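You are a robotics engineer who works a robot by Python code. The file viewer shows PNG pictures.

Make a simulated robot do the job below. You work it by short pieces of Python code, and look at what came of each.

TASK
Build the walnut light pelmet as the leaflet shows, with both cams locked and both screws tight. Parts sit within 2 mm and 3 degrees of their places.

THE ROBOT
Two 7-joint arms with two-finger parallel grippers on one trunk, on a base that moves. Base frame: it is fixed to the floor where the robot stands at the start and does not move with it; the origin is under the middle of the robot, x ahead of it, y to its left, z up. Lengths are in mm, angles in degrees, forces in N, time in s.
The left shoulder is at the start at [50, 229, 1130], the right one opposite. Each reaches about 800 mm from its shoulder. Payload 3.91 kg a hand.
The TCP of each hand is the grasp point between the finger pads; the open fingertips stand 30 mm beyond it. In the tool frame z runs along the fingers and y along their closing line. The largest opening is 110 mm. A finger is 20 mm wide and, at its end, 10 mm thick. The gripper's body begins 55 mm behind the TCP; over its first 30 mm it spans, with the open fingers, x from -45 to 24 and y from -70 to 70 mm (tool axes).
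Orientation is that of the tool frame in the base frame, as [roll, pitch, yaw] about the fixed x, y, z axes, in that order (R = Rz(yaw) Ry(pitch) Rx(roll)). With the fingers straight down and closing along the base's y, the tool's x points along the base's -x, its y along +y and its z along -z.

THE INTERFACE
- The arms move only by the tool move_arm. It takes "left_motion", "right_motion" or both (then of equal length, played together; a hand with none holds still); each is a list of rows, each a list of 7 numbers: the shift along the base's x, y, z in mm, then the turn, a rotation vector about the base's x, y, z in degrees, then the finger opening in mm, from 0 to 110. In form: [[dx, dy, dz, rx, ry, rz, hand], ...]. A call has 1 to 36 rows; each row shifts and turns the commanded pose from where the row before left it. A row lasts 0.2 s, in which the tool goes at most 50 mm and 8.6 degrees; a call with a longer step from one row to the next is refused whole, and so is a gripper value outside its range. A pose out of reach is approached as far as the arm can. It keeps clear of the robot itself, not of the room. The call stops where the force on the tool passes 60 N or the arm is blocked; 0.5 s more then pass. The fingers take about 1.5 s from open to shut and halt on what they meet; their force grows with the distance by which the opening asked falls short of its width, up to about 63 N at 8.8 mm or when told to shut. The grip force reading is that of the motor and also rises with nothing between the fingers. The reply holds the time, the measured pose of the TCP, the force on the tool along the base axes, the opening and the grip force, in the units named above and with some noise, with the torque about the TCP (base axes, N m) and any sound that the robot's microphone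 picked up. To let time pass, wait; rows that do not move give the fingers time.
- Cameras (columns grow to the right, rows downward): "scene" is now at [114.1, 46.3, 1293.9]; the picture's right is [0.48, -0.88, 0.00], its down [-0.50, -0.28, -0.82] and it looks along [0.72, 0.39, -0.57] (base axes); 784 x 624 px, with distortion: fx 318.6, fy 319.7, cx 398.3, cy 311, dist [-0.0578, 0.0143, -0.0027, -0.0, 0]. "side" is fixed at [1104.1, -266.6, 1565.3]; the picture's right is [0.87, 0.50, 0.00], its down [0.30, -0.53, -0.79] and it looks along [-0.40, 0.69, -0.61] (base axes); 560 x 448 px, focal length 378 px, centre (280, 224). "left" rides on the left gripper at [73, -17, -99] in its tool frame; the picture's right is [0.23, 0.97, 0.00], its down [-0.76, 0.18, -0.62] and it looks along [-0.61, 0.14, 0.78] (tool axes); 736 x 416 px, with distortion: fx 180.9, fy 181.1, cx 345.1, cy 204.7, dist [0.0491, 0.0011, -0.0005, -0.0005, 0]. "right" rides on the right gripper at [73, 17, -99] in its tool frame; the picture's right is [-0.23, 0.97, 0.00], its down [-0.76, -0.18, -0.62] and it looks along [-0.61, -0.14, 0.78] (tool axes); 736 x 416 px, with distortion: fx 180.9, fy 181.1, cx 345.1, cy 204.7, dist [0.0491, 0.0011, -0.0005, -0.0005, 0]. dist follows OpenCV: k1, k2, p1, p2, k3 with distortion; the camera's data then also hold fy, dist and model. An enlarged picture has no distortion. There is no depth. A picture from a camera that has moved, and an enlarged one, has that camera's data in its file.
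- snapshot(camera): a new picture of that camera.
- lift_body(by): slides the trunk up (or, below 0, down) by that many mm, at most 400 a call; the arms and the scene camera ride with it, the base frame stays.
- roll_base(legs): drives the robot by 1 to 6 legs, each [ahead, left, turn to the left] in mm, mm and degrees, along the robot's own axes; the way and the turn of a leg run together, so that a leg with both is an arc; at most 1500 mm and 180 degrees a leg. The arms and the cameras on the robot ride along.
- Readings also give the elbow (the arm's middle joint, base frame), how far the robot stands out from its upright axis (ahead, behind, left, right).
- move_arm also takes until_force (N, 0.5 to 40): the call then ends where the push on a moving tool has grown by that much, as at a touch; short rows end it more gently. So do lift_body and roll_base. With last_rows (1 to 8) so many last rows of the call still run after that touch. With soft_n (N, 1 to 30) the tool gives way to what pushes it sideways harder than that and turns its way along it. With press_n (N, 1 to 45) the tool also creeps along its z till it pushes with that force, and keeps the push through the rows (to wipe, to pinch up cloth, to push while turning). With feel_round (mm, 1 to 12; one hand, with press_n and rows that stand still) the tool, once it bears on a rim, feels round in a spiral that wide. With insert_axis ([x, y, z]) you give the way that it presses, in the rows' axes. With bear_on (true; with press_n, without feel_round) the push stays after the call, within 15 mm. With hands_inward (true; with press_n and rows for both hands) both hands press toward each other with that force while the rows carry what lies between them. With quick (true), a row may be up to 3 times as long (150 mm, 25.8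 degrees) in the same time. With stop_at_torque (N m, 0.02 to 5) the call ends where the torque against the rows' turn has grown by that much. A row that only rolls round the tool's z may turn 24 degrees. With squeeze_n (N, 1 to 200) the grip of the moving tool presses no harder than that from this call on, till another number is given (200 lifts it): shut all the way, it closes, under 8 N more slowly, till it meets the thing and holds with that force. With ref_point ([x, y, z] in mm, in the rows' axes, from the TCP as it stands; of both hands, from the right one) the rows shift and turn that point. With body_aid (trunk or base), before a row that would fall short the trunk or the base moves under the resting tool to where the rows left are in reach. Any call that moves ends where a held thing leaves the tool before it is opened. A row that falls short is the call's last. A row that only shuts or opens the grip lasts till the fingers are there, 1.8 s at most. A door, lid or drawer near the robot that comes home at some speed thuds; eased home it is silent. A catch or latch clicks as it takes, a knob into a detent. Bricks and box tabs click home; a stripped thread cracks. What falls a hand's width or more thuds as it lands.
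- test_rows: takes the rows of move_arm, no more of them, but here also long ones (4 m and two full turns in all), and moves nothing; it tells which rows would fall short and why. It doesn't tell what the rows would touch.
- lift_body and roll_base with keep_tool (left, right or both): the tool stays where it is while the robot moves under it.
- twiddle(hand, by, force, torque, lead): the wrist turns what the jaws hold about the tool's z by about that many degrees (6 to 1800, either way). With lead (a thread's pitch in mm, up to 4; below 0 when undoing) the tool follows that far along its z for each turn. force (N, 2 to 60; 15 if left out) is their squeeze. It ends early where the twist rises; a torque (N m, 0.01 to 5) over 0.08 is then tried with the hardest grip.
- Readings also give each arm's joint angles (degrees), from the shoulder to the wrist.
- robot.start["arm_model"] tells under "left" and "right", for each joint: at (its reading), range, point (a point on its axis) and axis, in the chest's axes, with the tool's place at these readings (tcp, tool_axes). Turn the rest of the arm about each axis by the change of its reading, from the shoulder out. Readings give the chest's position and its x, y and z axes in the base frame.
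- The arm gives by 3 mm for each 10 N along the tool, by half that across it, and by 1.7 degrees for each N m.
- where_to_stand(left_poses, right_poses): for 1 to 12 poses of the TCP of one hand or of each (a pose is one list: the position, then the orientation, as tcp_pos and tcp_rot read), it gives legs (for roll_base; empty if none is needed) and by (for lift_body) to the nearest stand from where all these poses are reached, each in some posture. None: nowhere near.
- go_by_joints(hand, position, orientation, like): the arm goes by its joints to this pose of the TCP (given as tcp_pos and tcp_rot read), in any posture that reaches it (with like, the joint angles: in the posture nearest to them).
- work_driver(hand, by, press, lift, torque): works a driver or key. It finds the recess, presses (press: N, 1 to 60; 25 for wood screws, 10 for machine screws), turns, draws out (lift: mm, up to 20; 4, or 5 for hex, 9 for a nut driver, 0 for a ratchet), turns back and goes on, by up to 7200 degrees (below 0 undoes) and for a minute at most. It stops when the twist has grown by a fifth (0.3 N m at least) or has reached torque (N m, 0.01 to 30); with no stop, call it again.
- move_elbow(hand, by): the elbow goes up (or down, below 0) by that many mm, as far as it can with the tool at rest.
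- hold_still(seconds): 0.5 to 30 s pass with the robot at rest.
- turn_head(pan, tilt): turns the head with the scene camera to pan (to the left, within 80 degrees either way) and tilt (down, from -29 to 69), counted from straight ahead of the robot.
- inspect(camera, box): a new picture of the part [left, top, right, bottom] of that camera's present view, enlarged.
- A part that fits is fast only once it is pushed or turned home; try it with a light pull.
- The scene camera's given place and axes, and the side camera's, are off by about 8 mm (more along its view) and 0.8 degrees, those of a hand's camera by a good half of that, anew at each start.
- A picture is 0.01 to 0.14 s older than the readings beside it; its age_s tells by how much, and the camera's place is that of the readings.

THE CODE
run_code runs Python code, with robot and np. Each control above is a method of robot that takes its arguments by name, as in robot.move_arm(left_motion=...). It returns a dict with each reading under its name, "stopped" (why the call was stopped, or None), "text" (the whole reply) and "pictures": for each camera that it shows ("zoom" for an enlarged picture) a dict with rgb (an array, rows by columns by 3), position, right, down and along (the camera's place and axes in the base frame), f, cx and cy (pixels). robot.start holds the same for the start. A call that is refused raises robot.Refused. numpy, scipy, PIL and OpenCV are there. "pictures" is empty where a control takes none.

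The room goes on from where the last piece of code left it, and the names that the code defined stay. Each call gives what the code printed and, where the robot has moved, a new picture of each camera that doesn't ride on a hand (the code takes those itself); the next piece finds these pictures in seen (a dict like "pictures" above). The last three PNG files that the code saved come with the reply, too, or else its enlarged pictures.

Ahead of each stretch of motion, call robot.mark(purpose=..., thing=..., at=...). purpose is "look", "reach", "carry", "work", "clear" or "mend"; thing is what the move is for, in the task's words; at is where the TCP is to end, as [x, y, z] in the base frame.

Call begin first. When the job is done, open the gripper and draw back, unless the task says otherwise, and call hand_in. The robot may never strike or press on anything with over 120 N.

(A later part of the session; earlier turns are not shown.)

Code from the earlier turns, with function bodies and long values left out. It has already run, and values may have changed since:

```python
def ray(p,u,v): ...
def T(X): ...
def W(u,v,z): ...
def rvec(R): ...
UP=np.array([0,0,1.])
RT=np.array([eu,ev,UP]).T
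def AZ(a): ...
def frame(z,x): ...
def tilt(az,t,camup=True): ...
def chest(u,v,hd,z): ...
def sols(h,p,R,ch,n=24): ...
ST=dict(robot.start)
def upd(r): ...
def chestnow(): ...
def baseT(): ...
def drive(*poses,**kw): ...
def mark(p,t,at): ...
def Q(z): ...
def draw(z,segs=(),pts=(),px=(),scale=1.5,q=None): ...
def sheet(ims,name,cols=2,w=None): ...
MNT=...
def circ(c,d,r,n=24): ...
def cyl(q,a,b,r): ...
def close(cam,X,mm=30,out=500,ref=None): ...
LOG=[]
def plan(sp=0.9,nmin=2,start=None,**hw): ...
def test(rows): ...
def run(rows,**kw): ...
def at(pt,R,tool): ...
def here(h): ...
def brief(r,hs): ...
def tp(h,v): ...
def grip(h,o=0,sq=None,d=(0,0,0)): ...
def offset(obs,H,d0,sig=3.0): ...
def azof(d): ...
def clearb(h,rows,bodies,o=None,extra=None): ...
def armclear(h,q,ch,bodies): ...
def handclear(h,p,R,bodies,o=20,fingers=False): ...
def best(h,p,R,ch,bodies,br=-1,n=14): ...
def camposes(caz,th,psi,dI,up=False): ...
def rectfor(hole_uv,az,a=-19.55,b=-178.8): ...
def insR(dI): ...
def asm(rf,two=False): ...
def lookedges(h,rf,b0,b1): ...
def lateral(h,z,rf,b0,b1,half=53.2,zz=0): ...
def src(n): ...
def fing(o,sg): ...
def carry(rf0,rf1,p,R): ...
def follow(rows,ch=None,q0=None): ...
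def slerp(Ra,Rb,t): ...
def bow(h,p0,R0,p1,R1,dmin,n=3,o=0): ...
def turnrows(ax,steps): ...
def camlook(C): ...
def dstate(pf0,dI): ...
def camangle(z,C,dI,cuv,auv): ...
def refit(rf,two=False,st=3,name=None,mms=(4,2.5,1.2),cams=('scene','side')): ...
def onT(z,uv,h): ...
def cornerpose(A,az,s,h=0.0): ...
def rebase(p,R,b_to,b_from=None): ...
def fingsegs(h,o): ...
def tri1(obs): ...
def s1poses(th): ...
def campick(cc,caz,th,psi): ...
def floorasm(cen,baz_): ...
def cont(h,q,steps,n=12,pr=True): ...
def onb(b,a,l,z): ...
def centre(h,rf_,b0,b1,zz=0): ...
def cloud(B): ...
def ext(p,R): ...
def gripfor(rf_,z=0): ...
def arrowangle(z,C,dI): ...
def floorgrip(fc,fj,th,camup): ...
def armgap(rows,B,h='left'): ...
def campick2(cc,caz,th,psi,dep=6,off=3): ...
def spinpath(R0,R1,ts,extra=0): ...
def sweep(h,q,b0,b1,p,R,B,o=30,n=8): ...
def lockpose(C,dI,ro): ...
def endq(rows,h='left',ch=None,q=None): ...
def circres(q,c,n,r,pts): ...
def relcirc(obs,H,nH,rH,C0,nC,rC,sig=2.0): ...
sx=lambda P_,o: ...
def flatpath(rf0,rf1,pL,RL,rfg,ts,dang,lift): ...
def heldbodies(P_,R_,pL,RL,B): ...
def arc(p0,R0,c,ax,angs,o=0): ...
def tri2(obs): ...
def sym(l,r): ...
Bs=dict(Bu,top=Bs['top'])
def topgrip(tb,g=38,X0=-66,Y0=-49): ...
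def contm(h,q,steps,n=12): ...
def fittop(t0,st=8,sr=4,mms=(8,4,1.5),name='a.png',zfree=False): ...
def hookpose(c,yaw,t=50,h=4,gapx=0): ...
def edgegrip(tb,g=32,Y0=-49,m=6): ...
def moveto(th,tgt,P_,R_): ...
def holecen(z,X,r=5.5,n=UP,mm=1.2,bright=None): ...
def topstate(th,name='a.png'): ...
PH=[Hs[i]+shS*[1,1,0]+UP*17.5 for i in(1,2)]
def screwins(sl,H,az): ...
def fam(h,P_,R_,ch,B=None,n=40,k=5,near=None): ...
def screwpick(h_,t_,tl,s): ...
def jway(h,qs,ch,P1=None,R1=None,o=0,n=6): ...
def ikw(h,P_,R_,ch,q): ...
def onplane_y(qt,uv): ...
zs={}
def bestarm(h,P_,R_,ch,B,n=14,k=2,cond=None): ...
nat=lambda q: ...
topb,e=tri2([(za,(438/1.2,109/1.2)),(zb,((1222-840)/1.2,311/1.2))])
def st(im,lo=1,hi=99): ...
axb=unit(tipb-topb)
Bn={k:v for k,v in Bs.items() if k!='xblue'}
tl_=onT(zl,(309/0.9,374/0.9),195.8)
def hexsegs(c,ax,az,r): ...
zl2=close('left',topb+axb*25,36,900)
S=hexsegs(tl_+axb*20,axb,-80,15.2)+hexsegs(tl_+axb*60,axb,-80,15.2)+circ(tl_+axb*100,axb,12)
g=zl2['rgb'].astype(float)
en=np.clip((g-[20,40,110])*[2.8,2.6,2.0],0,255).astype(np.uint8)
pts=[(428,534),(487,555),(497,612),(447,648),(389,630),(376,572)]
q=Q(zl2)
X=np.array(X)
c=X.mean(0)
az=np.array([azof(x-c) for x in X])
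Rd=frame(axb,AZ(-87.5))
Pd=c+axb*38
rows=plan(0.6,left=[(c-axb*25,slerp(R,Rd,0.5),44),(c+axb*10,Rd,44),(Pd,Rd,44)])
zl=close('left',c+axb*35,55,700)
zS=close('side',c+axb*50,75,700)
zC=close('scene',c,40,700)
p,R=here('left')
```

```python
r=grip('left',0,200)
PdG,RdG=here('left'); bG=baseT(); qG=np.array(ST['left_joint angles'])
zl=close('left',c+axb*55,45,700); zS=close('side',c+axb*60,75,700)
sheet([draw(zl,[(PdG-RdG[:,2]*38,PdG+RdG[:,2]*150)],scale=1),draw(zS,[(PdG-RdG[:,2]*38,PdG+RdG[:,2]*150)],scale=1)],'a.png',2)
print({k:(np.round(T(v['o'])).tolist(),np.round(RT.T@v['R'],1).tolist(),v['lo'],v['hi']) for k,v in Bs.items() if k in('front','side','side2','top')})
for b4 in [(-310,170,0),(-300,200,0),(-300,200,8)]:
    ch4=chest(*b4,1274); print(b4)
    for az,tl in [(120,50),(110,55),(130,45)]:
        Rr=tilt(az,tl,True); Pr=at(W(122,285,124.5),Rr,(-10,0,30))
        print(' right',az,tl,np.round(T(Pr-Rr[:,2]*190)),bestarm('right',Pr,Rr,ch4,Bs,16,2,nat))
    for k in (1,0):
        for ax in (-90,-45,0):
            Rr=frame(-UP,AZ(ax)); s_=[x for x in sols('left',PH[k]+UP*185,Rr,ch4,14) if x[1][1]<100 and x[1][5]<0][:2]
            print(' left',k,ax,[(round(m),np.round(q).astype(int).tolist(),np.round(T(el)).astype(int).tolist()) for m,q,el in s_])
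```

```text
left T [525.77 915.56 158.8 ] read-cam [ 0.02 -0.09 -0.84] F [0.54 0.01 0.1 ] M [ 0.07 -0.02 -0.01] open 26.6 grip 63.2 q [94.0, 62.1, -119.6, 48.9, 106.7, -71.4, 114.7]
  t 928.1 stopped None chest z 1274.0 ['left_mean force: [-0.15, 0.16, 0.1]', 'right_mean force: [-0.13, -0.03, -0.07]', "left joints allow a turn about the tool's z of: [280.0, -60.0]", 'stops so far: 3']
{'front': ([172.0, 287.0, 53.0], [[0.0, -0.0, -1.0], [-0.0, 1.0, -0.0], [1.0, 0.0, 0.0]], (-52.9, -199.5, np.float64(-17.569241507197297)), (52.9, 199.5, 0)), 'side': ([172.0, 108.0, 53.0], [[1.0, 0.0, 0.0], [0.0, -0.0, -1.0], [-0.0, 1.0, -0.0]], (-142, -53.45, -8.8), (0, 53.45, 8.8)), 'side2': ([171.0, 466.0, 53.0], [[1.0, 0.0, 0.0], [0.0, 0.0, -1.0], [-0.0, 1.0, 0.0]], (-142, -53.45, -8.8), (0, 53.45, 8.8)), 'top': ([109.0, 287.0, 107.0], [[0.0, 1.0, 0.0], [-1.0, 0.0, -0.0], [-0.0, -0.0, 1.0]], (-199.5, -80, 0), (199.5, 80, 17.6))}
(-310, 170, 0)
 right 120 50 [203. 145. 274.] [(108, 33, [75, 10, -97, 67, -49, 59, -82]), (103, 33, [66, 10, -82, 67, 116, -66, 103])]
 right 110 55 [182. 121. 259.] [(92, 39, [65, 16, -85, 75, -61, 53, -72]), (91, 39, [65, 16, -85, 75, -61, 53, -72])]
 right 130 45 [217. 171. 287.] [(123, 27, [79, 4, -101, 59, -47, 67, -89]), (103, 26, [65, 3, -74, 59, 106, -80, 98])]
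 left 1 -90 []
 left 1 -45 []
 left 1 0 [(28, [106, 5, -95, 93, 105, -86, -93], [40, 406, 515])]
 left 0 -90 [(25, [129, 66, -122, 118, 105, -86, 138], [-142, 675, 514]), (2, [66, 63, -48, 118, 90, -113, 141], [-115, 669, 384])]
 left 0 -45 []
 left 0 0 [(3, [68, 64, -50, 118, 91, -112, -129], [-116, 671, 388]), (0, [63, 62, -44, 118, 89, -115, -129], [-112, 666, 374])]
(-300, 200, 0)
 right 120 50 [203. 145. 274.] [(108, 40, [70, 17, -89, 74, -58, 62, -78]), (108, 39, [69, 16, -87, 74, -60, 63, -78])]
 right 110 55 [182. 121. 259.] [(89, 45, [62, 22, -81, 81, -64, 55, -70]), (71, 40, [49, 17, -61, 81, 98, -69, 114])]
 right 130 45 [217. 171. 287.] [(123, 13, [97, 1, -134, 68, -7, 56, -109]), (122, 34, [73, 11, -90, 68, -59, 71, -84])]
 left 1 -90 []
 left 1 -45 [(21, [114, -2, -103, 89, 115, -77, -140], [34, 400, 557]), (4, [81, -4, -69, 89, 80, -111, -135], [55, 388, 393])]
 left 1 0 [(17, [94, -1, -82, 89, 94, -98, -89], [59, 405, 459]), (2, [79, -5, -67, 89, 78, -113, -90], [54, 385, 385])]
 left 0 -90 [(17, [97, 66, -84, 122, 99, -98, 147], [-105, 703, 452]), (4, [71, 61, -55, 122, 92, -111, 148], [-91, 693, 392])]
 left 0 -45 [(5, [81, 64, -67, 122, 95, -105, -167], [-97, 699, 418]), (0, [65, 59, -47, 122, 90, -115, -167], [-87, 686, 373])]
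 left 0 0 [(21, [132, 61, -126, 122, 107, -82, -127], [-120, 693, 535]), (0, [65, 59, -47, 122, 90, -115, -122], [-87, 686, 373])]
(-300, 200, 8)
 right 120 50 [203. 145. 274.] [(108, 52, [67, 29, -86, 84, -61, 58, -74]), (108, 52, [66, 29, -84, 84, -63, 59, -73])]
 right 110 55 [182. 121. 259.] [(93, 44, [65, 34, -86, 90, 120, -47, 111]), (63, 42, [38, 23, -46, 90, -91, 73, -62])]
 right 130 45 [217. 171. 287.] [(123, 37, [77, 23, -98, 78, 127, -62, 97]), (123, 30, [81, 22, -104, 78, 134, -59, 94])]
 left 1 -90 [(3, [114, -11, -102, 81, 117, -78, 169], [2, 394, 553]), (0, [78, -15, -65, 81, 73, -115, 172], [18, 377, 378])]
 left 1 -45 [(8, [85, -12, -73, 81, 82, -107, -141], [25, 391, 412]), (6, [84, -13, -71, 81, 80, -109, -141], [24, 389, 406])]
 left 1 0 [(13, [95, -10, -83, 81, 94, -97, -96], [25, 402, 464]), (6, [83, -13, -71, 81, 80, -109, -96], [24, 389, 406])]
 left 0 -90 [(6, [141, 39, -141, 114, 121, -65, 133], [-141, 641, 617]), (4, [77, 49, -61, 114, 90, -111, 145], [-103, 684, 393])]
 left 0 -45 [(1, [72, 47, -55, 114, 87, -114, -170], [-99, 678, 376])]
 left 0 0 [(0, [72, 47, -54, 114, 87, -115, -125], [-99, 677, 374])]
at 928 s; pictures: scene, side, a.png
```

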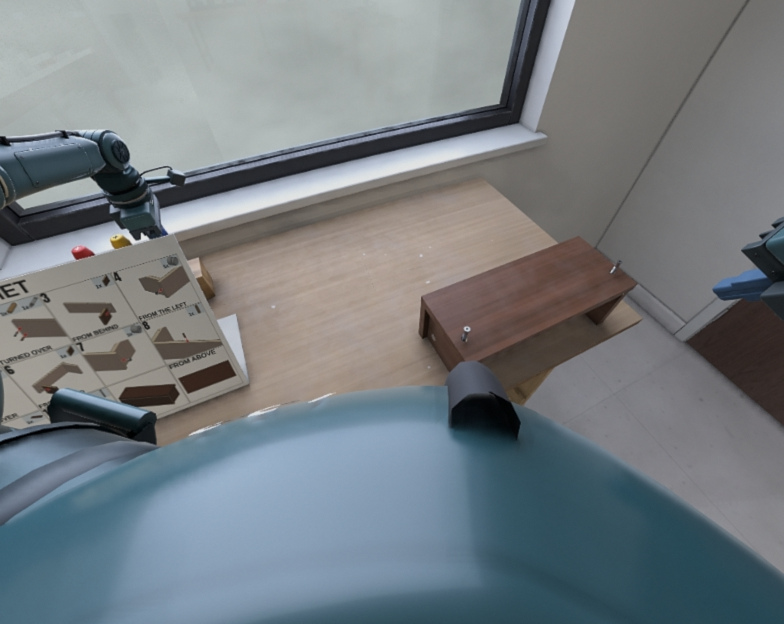

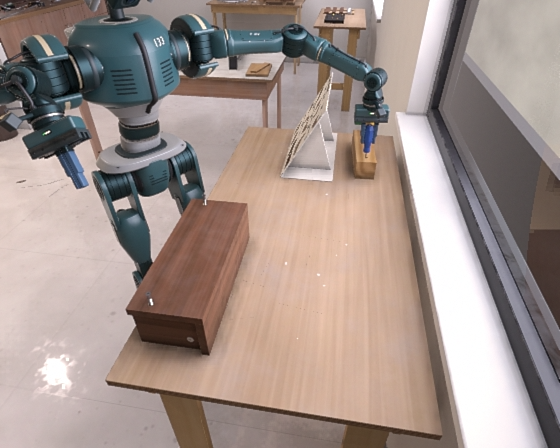

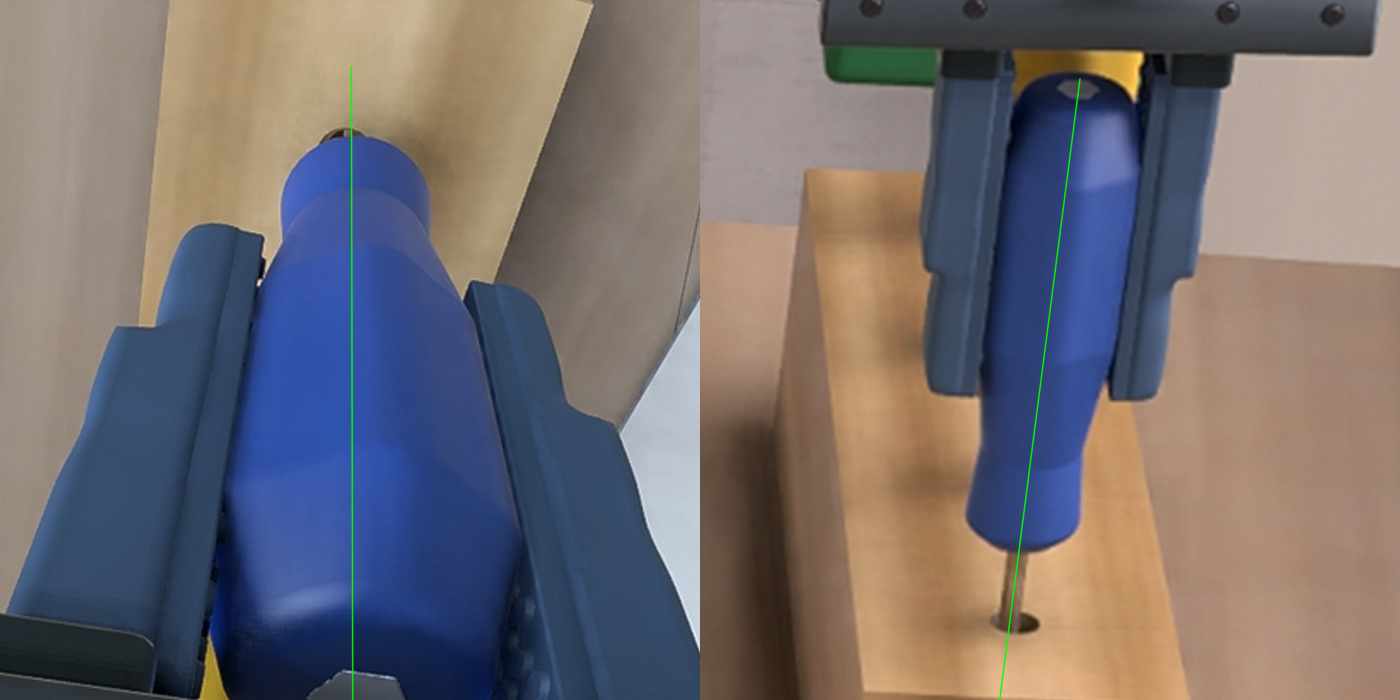

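```python
b4=(-308,175,0); ch4=chest(*b4,1274); ch=chestnow()
LB=153.0; drvB=np.array([[0,0,z_] for z_ in np.linspace(30,LB,14)])
RL=frame(-UP,AZ(-100)); PL=PH[0]+UP*(29.5+LB+35)
Rr=tilt(120,50,True); Pr=at(W(170,232,124.5),Rr,(-10,0,30))
pl,Rl_=rebase(PL,RL,b4); pr,Rr_=rebase(Pr+UP*70,Rr,b4); print(T(pl),T(pr))
p,R=here('left'); p_r,R_r=here('right'); print(T(p_r),np.round(RT.T@R_r,2),np.linalg.norm(rvec(Rr_@R_r.T)))
wl=[(p-R[:,2]*88,R,0),(W(505,880,300),slerp(R,Rl_,0.2),0),(W(420,790,338),slerp(R,Rl_,0.55),0),(pl,Rl_,0)]
wr=[((p_r+pr)/2+UP*25,slerp(R_r,Rr_,0.5),0),(pr,Rr_,0)]
rows=plan(0.9,left=wl,right=wr); test(rows); follow(rows)
clearb('left',rows,Bn,27,drvB); clearb('right',rows,Bs); armgap(rows,Bs,'left'); armgap(rows,Bs,'right'); print(np.round(rows['left'][:6],1))
```

```text
[253.95 723.89 342.02] [181.65 464.69 221.44]
[-104.64  248.43  328.21] [[ 0.1  -0.89  0.45]
 [-0.89 -0.28 -0.35]
 [ 0.44 -0.37 -0.82]] 151.10494972541056
test(24 rows): right hand would fall short: row 13, 14, 15, 16, 17, 18, 19, 20, 21, 22, 23 (row 13: joint 7 at its end (1 is at the shoulder); short by 7.0 mm and 3.0 degrees; another posture of the arm reaches the last pose; with body_aid the robot looks for a place from which the rows are in reach)
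   left [  95.   62. -120.   49.  107.  -72.  115.] 0.0 el [246. 998. 437.]
   left [ 106.   65. -119.   54.  102.  -82.  117.] 0.0 el [ 239. 1011.  465.]
   left [ 116.   65. -118.   64.   99.  -90.  115.] 0.0 el [ 232. 1019.  488.]
   left [ 120.   66. -116.   81.  100.  -94.  119.] 0.0 el [ 227. 1025.  497.]
   left [ 123.   67. -114.   97.  102.  -95.  123.] 0.0 el [ 223. 1031.  501.]
   left [ 124.   66. -112.  112.  106.  -94.  128.] 0.0 el [ 222. 1029.  507.]
   left [ 124.   65. -111.  117.  107.  -93.  130.] 0.0 el [ 224. 1023.  512.]
   right [ 93.  85. -81. 138.  71. -76. -87.] 0.0 el [-481.  257.  439.]
   right [  90.   82.  -84.  137.   71.  -59. -106.] 0.0 el [-468.  250.  435.]
   right [  86.   75.  -86.  131.   80.  -44. -136.] 0.0 el [-431.  234.  429.]
   right [  65.   61.  -65.  120.   92.  -47. -172.] 9.2 el [-369.  226.  370.]
   right [ 121.   29. -145.  101.   17.   32.  -95.] 0.0 el [-222.  264.  561.]
   right [ 108.   13. -139.   76.    9.   53. -106.] 0.0 el [-133.  299.  515.]
   right [ 104.    6. -138.   64.    6.   62. -110.] 0.0 el [-101.  323.  492.]
x-27 x-27 x-25 x-4 x16 x36 x54 x69 x82 l73 l61 l54 l49 l49 l52 l58 l68 l81 l93 l102 l114 l125 l132 l135
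t208 t203 t195 t186 t177 t169 t162 t156 t151 t147 t143 t138 s132 s121 s110 s101 s93 s88 s86 t87 t80 t74 t70 t69
arm [66, 75, 90, 104, 119, 132, 143, 154, 162, 167, 172, 177, 182, 186, 191, 194, 198, 202, 205, 208, 210, 212, 213, 213]
arm [378, 374, 367, 359, 351, 342, 332, 322, 310, 298, 285, 271, 260, 252, 247, 249, 210, 203, 196, 190, 185, 180, 178, 177]
[[-0.  -0.2  4.3  0.   0.   0.   0. ]
 [-0.1 -0.5 12.8  0.   0.   0.   0. ]
 [-0.2 -0.8 21.3  0.   0.   0.   0. ]
 [-0.2 -0.8 21.3 -0.   0.  -0.   0. ]
 [-0.6 -3.3 21.1 -0.   0.  -0.7  0. ]
 [-1.2 -7.7 19.8 -0.1  0.1 -2.   0. ]]
at 928 s; pictures: scene, side
```

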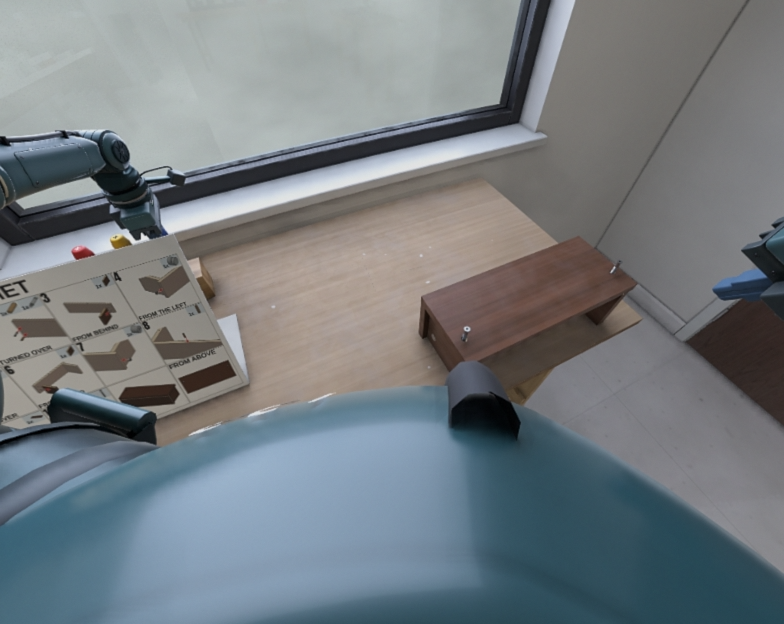

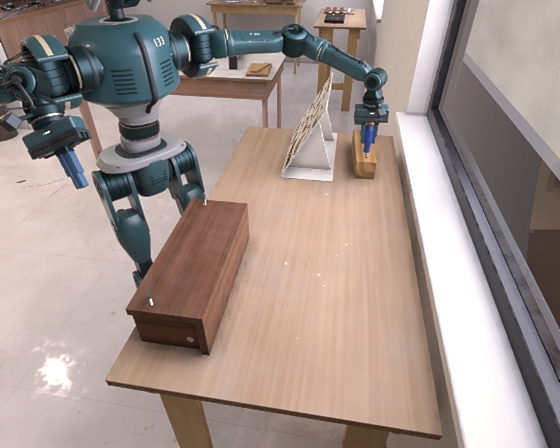

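```python
Rr=tilt(125,45,False); Pr=at(W(168,232,124.5),Rr,(10,0,30))
pr,Rr_=rebase(Pr+UP*70,Rr,b4); print(T(pr),np.linalg.norm(rvec(Rr_@R_r.T)), 'hand',handclear('right',Pr,Rr,Bs,5,False))
wr=[((p_r+pr)/2+UP*20,slerp(R_r,Rr_,0.5),0),(pr,Rr_,0)]
rows=plan(0.9,left=wl,right=wr); test(rows); follow(rows)
clearb('right',rows,Bs); armgap(rows,Bs,'right')
qe=endq(rows,'right'); print(contm('right',qe,[((*b4,1274),Pr+UP*70,Rr),((*b4,1274),Pr-UP*15,Rr)]))
m=MNT['right']; qq=dict(m); 
cp=Pr+Rr@m['position']; 
for X in (PH[1]+UP*15,PH[0]+UP*15):
    v=Rr.T@(X-cp); print(T(cp),345+181*(v@m['right'])/(v@m['along']),205+181*(v@m['down'])/(v@m['along']))
```

```text
[181.66 468.19 222.78] 74.36793217345051 hand 38.44070543546134
test(14 rows): every row is in reach
   left [  95.   63. -120.   50.  106.  -72.  115.] 0.0 el [246. 999. 438.]
   left [ 105.   64. -119.   53.  103.  -81.  117.] 0.0 el [ 240. 1010.  462.]
   left [ 114.   65. -118.   62.  100.  -89.  115.] 0.0 el [ 233. 1017.  485.]
   left [ 119.   66. -117.   77.  100.  -93.  118.] 0.0 el [ 228. 1024.  495.]
   left [ 122.   67. -115.   92.  102.  -95.  121.] 0.0 el [ 224. 1029.  501.]
   left [ 124.   67. -113.  108.  104.  -94.  126.] 0.0 el [ 221. 1032.  504.]
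   left [ 124.   65. -112.  116.  107.  -93.  129.] 0.0 el [ 224. 1024.  511.]
   left [ 125.   65. -111.  117.  107.  -93.  130.] 0.0 el [ 224. 1023.  512.]
   right [ 93.  84. -81. 137.  72. -78. -85.] 0.0 el [-474.  253.  440.]
   right [ 93.  72. -81. 131.  80. -81. -78.] 0.0 el [-414.  229.  443.]
   right [ 92.  59. -82. 121.  89. -82. -72.] 0.0 el [-344.  217.  442.]
   right [ 89.  47. -82. 109.  97. -81. -70.] 0.0 el [-280.  220.  432.]
   right [ 84.  35. -82.  95. 105. -79. -72.] 0.0 el [-221.  236.  411.]
   right [ 79.  23. -81.  78. 113. -79. -76.] 0.0 el [-166.  266.  383.]
   right [ 76.  14. -79.  64. 118. -81. -80.] 0.0 el [-130.  298.  364.]
   right [ 76.  13. -79.  62. 118. -81. -81.] 0.0 el [-125.  302.  362.]
t207 t196 t180 t166 t154 t141 t131 s116 s97 s83 s80 t76 t71 t69
arm [377, 369, 357, 345, 333, 319, 303, 284, 262, 240, 216, 197, 186, 183]
([[69, 9, -82, 54, 116, -77, -89]], 0.0, 32)
[231.95 111.04 171.17] 691.0506069197846 88.5915520261119
[231.95 111.04 171.17] 337.4826483030727 214.15546989758008
at 928 s; pictures: scene, side
```

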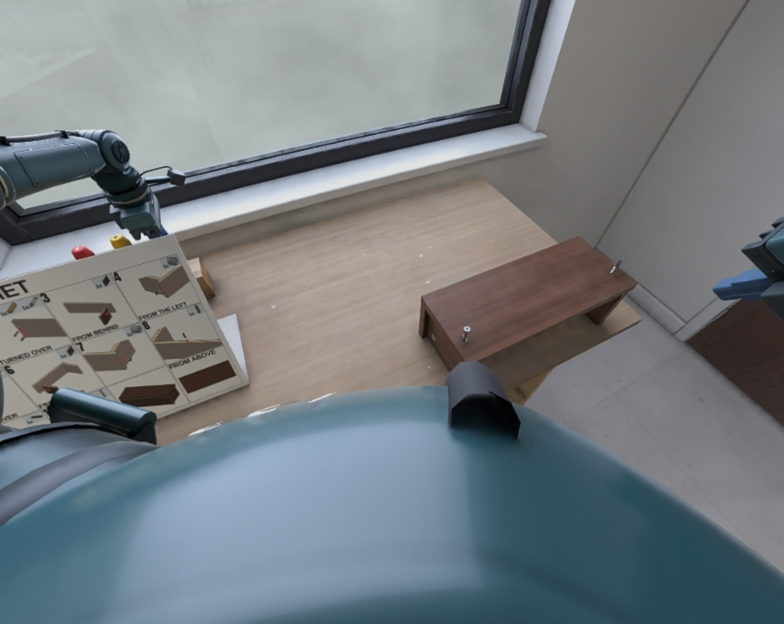

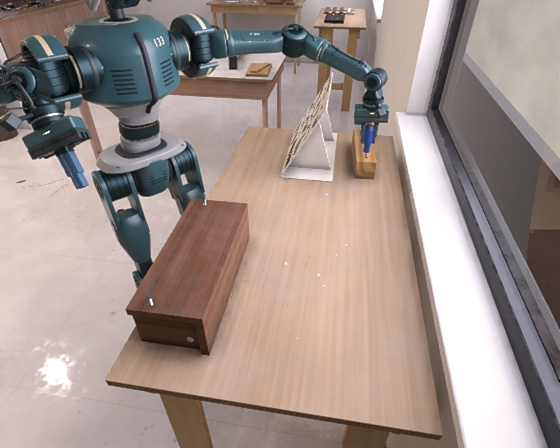

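```python
wl[0]=(p-R[:,2]*95,R,0)
rows=plan(0.75,left=wl,right=wr); print(np.round(rows['left'][:6],1)); clearb('left',rows,Bn,27,drvB)
mark('carry','hex driver',PL)
r=run(rows)
if not r['stopped'] and ST['left_opening']>20:
    r=drive(b4); brief(r,['left','right'])
    p,R=here('left'); tip=tp('left',(0,0,LB))
    for cam in ['left','side','scene']: zs[cam]=close(cam,PH[0]+UP*50,45,600)
    sheet([draw(zs[c],[(tip,tip-R[:,2]*30)]+cyl(Q(zs[c]),PH[0],PH[0]+UP*29.5,3.5),scale=1.05) for c in ['left','side','scene']],'a.png',3)
```

```text
[[ -0.1  -0.2   6.4   0.    0.    0.    0. ]
 [ -0.2  -0.7  19.1   0.    0.    0.    0. ]
 [ -0.3  -1.2  31.9   0.    0.    0.    0. ]
 [ -0.7  -3.9  31.6  -0.    0.   -0.8   0. ]
 [ -2.3 -15.1  27.8  -0.1   0.1  -4.1   0. ]
 [ -5.1 -22.4  21.9  -0.2   0.2  -5.4   0. ]]
x-27 x-27 x-6 x24 x52 x74 l76 l59 l50 l50 l56 l71 l91 l105 l120 l131 l135
  left T [252.87 724.52 341.42] read-cam [ 0.07 -0.55  0.64] F [ 0.35  0.62 -0.8 ] M [-0.03  0.   -0.01] open 26.6 grip 63.0 q [126.6, 64.6, -113.7, 117.2, 107.6, -91.8, 129.6]
  right T [179.93 467.1  224.09] read-cam [1.33 1.96 0.57] F [-0.14 -0.37  0.3 ] M [-0.   -0.03  0.  ] open 0.0 grip 46.8 q [76.2, 13.4, -79.6, 63.0, 119.0, -80.6, -80.3]
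  t 932.1 stopped None chest z 1274.0 ["left joints allow a turn about the tool's z of: [300.0, -40.0]", "right joints allow a turn about the tool's z of: [270.0, -90.0]", 'stops so far: 3']
drive [[ 108. -564.   38.]] -> [-308.7   178.8     0.33] None
  left T [ 79.02 465.38 341.27] read-cam [-0.95 -0.54 -0.71] F [ 1.07  0.55 -0.3 ] M [ 0.01 -0.04  0.02] open 26.6 grip 62.6 q [126.5, 64.5, -113.7, 117.2, 107.5, -91.7, 129.7]
  right T [180.23 220.31 222.29] read-cam [ 1.41 -0.07  2.36] F [ 1.09  0.33 -0.7 ] M [ 0.   -0.04 -0.04] open 0.0 grip 46.7 q [76.2, 13.4, -79.6, 62.9, 118.9, -80.6, -80.4]
  t 937.5 stopped None chest z 1273.8 ['stops so far: 3']
at 938 s; pictures: scene, side, a.png
```

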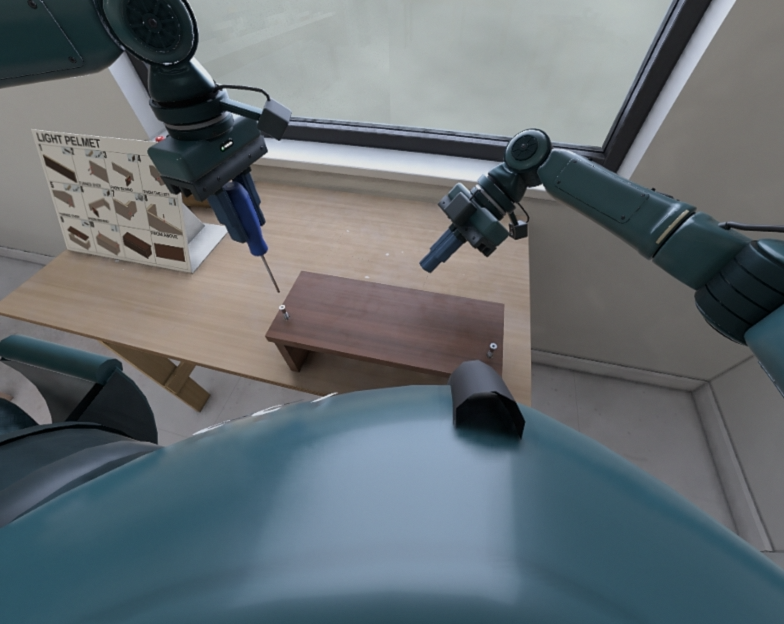

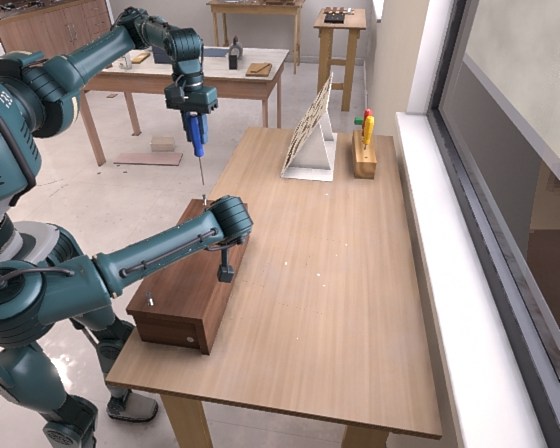

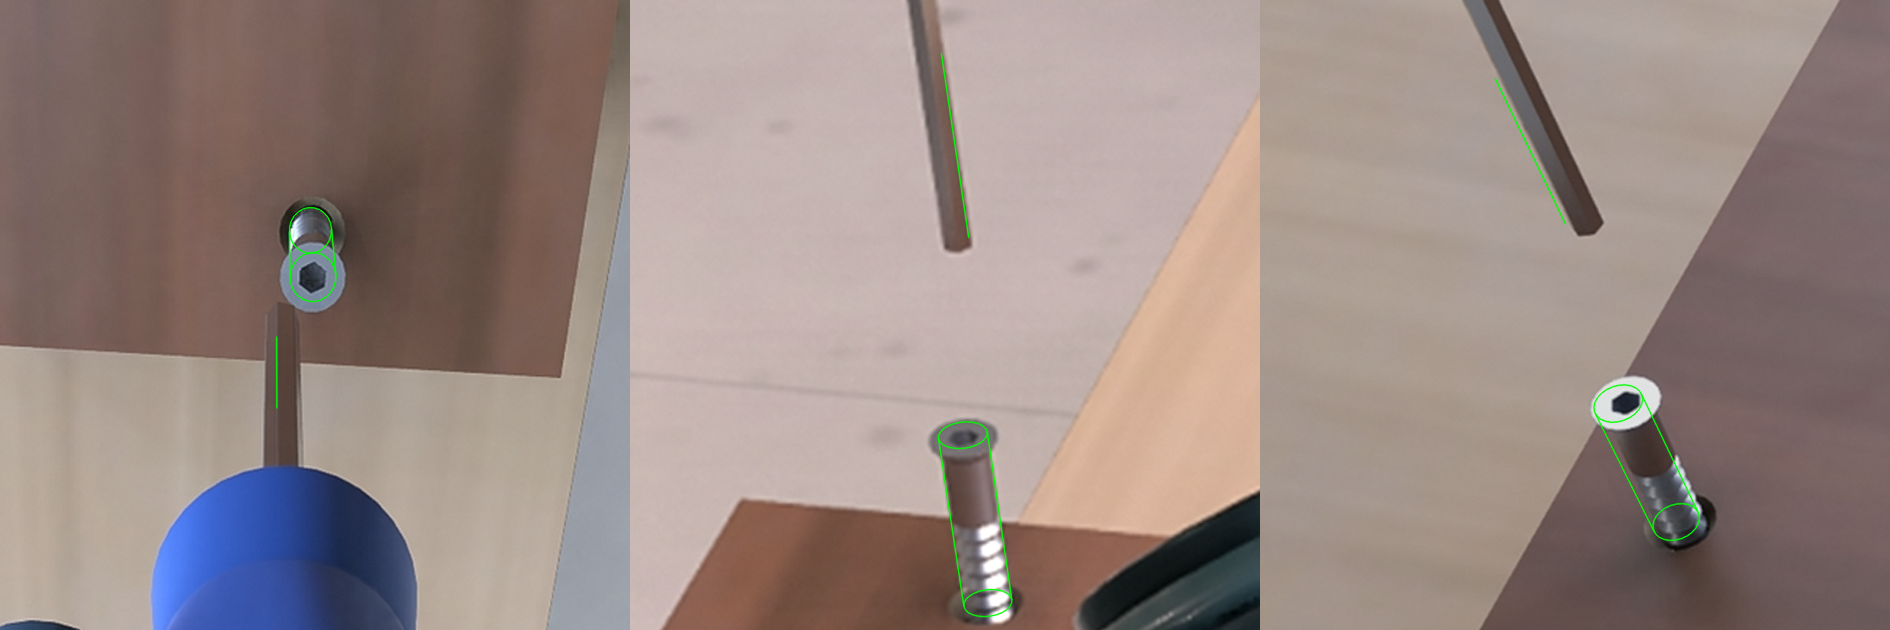

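```python
k=1.05; HL=PH[0]+UP*29.5
d=offset([(zs['left'],(312/k,278/k),(282/k,319/k)),(zs['side'],(333/k,438/k),(327/k,245/k)),(zs['scene'],(365/k,403/k),(329/k,226/k))],HL,HL-tip)
hw=onT(zs['left'],(312/k,278/k),154.0); print(T(hw)); DB=R.T@(hw-d-p); print('tip in tool',DB, 'z axis',RT.T@R[:,2])
h3,e=tri2([(zs['side'],(333/k,438/k)),(zs['scene'],(365/k,403/k))]); print(T(h3),e)
z1=close('scene',tp('left',(0,0,60)),110,700); z2=close('side',tp('left',(0,0,60)),110,700)
tipw=h3-d; sheet([draw(z_,[(tipw,tipw+UP*190)]) for z_ in (z1,z2)],'a.png',2,1800)
```

```text
offset [ -4.82   3.4  -35.22] prior [ -5.47   0.53 -34.25] res [-0.35 -1.1   0.2   0.11 -1.42  0.01 -0.14  0.97 -0.32]
[ 74.21 465.88 154.  ]
tip in tool [  2.8    0.03 152.05] z axis [ 0. -0. -1.]
[ 74.37 464.85 154.1 ] [0.06, 0.06]
at 938 s; pictures: a.png
```

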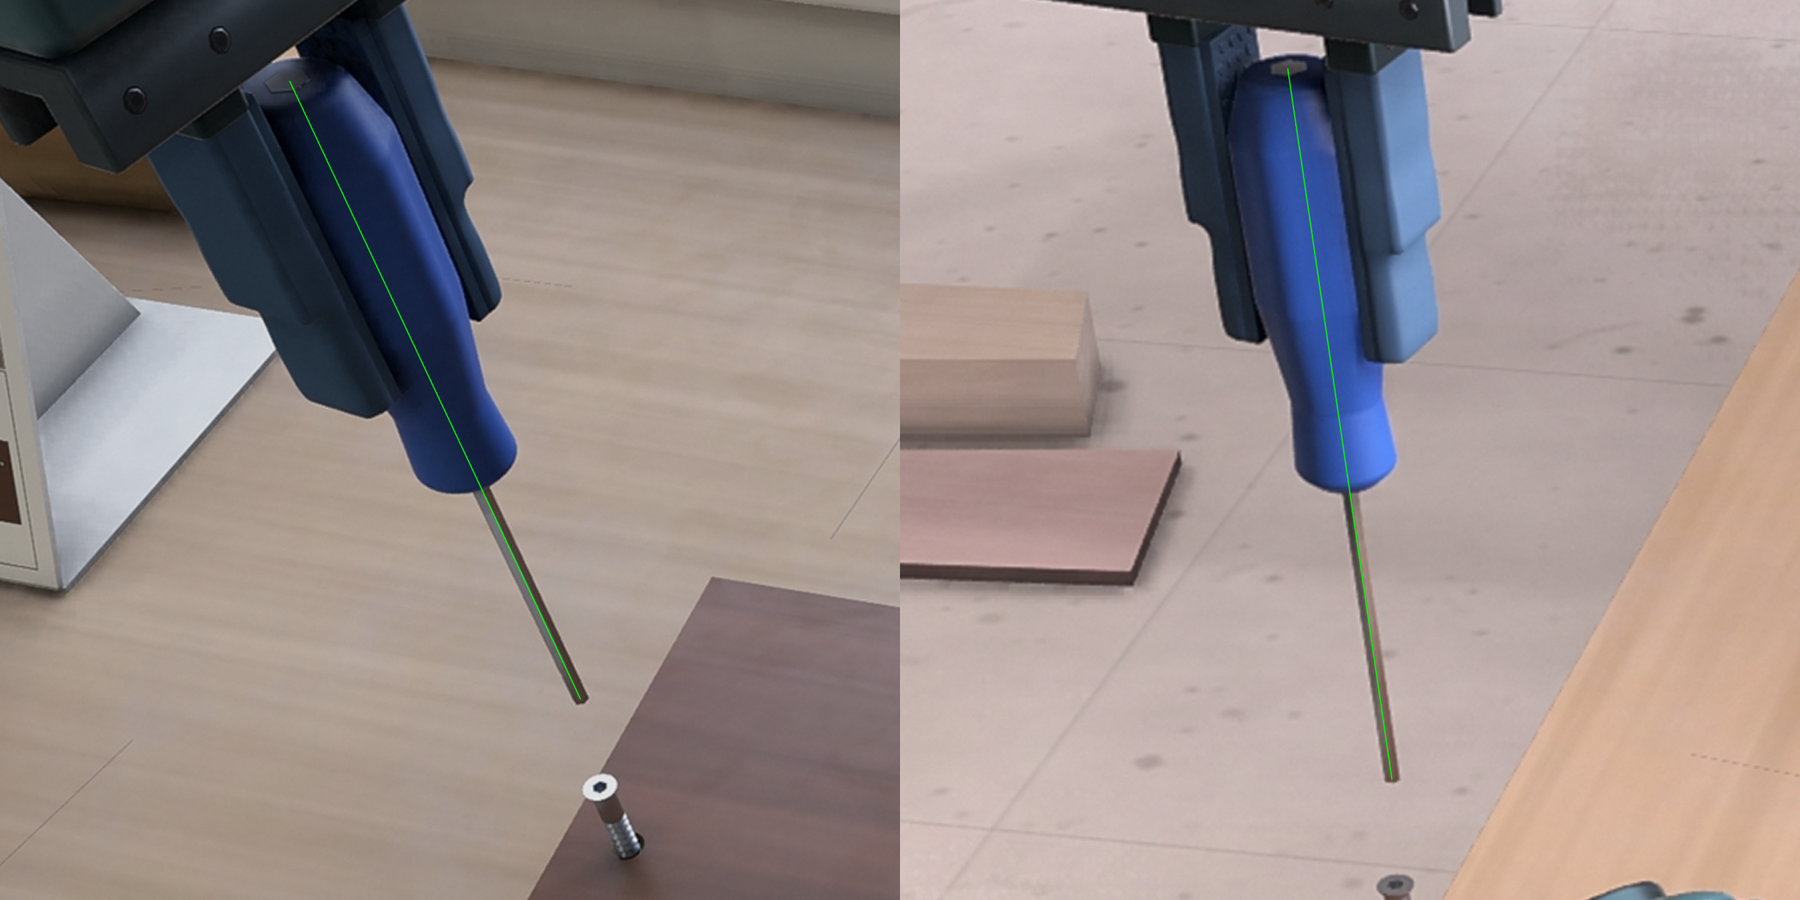

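```python
p,R=here('left')
rows=plan(0.6,nmin=4,left=[(p+d+UP*6,R,0)],right=[(Pr+UP*25,Rr,0),(Pr+UP*3,Rr,0)]); test(rows); clearb('right',rows,Bs)
mark('reach','left screw',p+d+UP*6)
r=run(rows)
for cam in ['left','side','scene','right']: zs[cam]=close(cam,HL+UP*2,16,450)
sheet([zs[c]['rgb'] for c in ['left','side','scene','right']],'a.png',4)
```

```text
test(5 rows): every row is in reach
t63 t46 t22 t7 t3
  left T [ 74.46 469.48 312.63] read-cam [-1.89 -0.58 -0.88] F [ 0.68  0.92 -0.3 ] M [ 0.   -0.02  0.04] open 26.6 grip 63.3 q [123.5, 66.5, -115.1, 119.8, 103.8, -88.8, 130.1]
  right T [173.65 219.37 157.14] read-cam [2.5  1.06 0.21] F [0.52 0.23 0.4 ] M [ 0.01 -0.01 -0.02] open 0.0 grip 47.0 q [69.6, 11.9, -80.4, 59.2, 115.3, -77.7, -85.8]
  t 938.9 stopped None chest z 1273.8 ["left joints allow a turn about the tool's z of: [300.0, -40.0]", "right joints allow a turn about the tool's z of: [270.0, -80.0]", 'stops so far: 3']
at 939 s; pictures: scene, side, a.png
```

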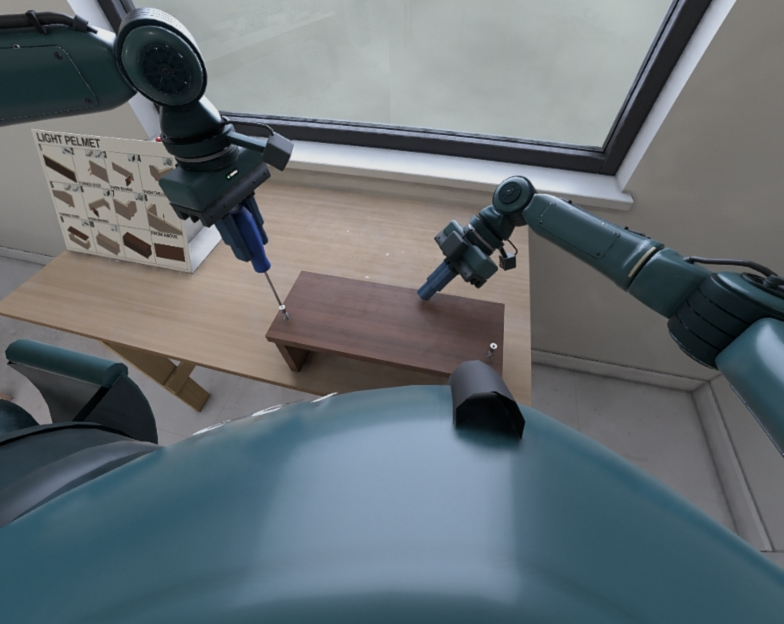

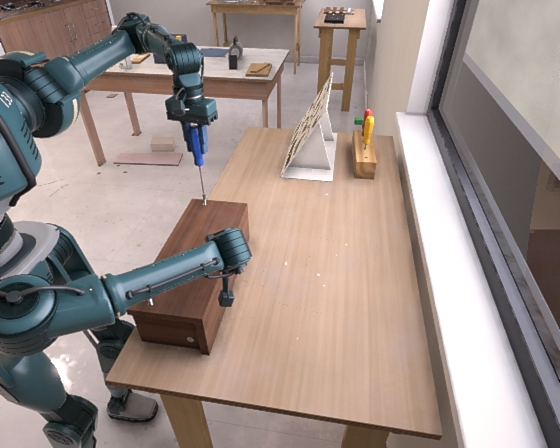

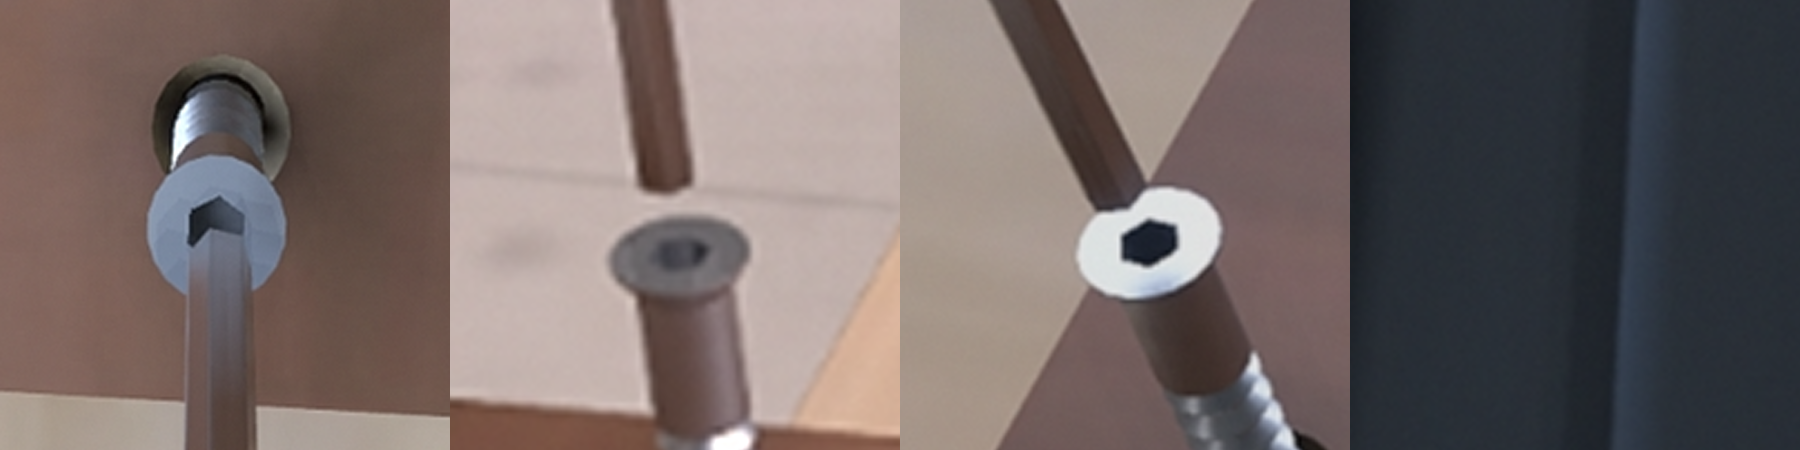

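```python
d=offset([(zs['left'],(217,226),(220,254)),(zs['side'],(680-450,256),(665-450,179)),(zs['scene'],(1149-900,242),(1119-900,188))],HL,-UP*6)
mark('work','top board',Pr)
r=run({'right':np.zeros((4,7))},press_n=25,insert_axis=[0,0,-1],bear_on=True)
for cam in ['left','side','scene']: zs[cam]=close(cam,HL+UP*2,16,450)
sheet([zs[c]['rgb'] for c in ['left','side','scene']],'a.png',3)
brief(r,['left'])
```

```text
offset [ 0.25 -0.12 -6.45] prior [ 0.  0. -6.] res [ 0.15 -0.25  0.29 -0.11 -0.16  0.06  0.09 -0.01 -0.15]
  right T [177.55 221.07 151.66] read-cam [0.78 1.96 0.79] F [ 0.39 -1.76 23.6 ] M [ 0.24  0.22 -0.01] open 0.0 grip 47.1 q [68.6, 11.2, -79.7, 57.1, 115.4, -77.8, -87.8]
  t 940.0 stopped None chest z 1274.6 ['left_mean force: [-0.17, -0.03, -0.58]', 'right_mean force: [0.02, -1.61, 11.95]', 'right_still pressing with: 25', "right joints allow a turn about the tool's z of: [270.0, -80.0]", 'stops so far: 3']
  left T [ 72.53 468.68 312.24] read-cam [-0.49 -0.32  2.01] F [-0.02  0.22 -0.5 ] M [ 0.02 -0.01  0.01] open 26.6 grip 62.4 q [123.4, 66.5, -115.2, 119.8, 103.8, -88.7, 130.1]
  t 940.0 stopped None chest z 1274.6 ['left_mean force: [-0.17, -0.03, -0.58]', 'right_mean force: [0.02, -1.61, 11.95]', 'right_still pressing with: 25', "right joints allow a turn about the tool's z of: [270.0, -80.0]", 'stops so far: 3']
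at 940 s; pictures: scene, side, a.png
```

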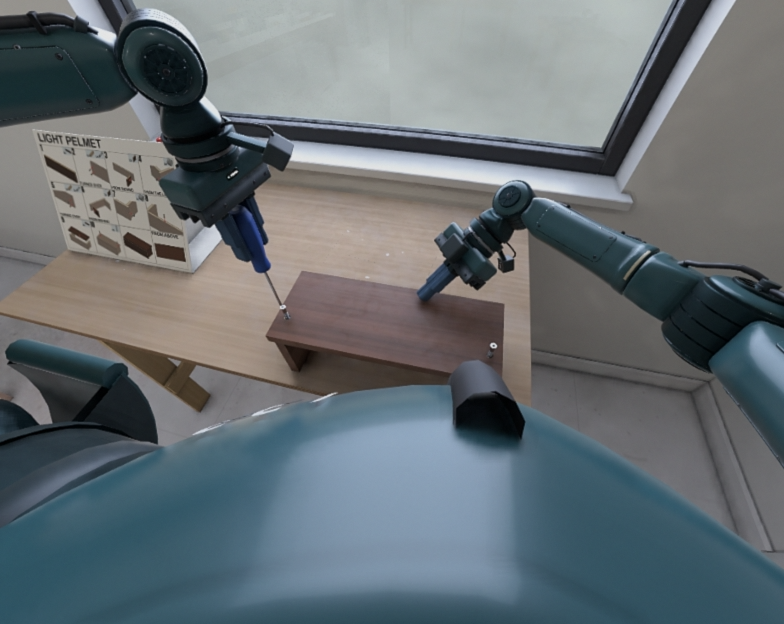

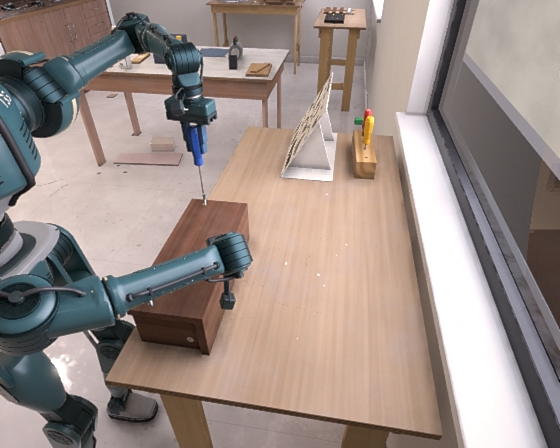

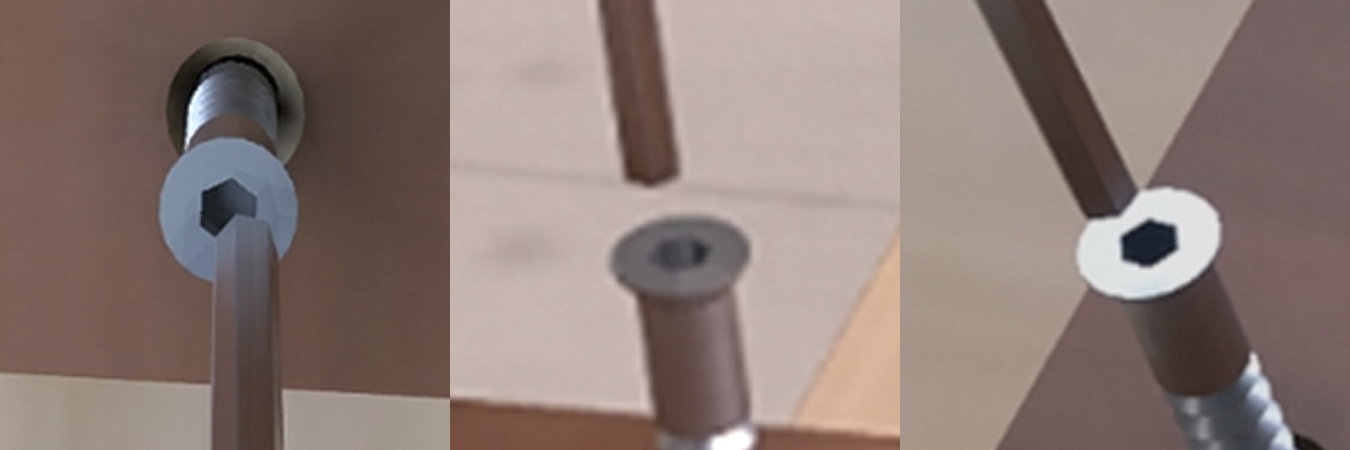

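```python
def screwview(k,hgt,cams=('left','side','scene'),mm=26,name='a.png'):
    for cam in cams: zs[cam]=close(cam,PH[k]+UP*(hgt/2+4),mm,560)
    sheet([draw(zs[c],circ(PH[k],UP,5.5),scale=1.1) for c in cams],name,len(cams))
def wd(**kw):
    r=upd(robot.work_driver(hand='left',**kw)); LOG.append({k:v for k,v in r.items() if k!='pictures'}); brief(r,['left','right'])
    p,R=here('left'); print('tip',T(tp('left',DB)),'lean',np.degrees(RT.T@R[:,2])[:2],'x az',azof(R[:,0])); return r
mark('work','left screw',here('left')[0]-UP*38)
r=wd(by=3600,press=25,lift=5,torque=2.0)
screwview(0,25)
```

```text
left T [ 72.76 466.54 300.72] read-cam [-1.67 -1.46  0.23] F [ 0.03 -0.76 -0.8 ] M [ 0.02 -0.02 -0.01] open 26.6 grip 63.1 q [76.8, 66.0, -63.9, 119.9, 93.0, -105.6, -128.6]
  right T [176.75 220.38 151.7 ] read-cam [1.35 2.62 0.56] F [-0.05 -0.41 24.7 ] M [0.3  0.22 0.  ] open 0.0 grip 47.2 q [68.2, 11.0, -79.6, 56.7, 115.3, -77.5, -88.4]
  t 1005.4 stopped None chest z 1277.4 ['right_still pressing with: 25', 'stops so far: 3', 'turned: 854.0']
tip [ 73.29 466.81 148.65] lean [-0.85  0.15] x az -1.6264080831001693
at 1005 s; pictures: scene, side, a.png
```

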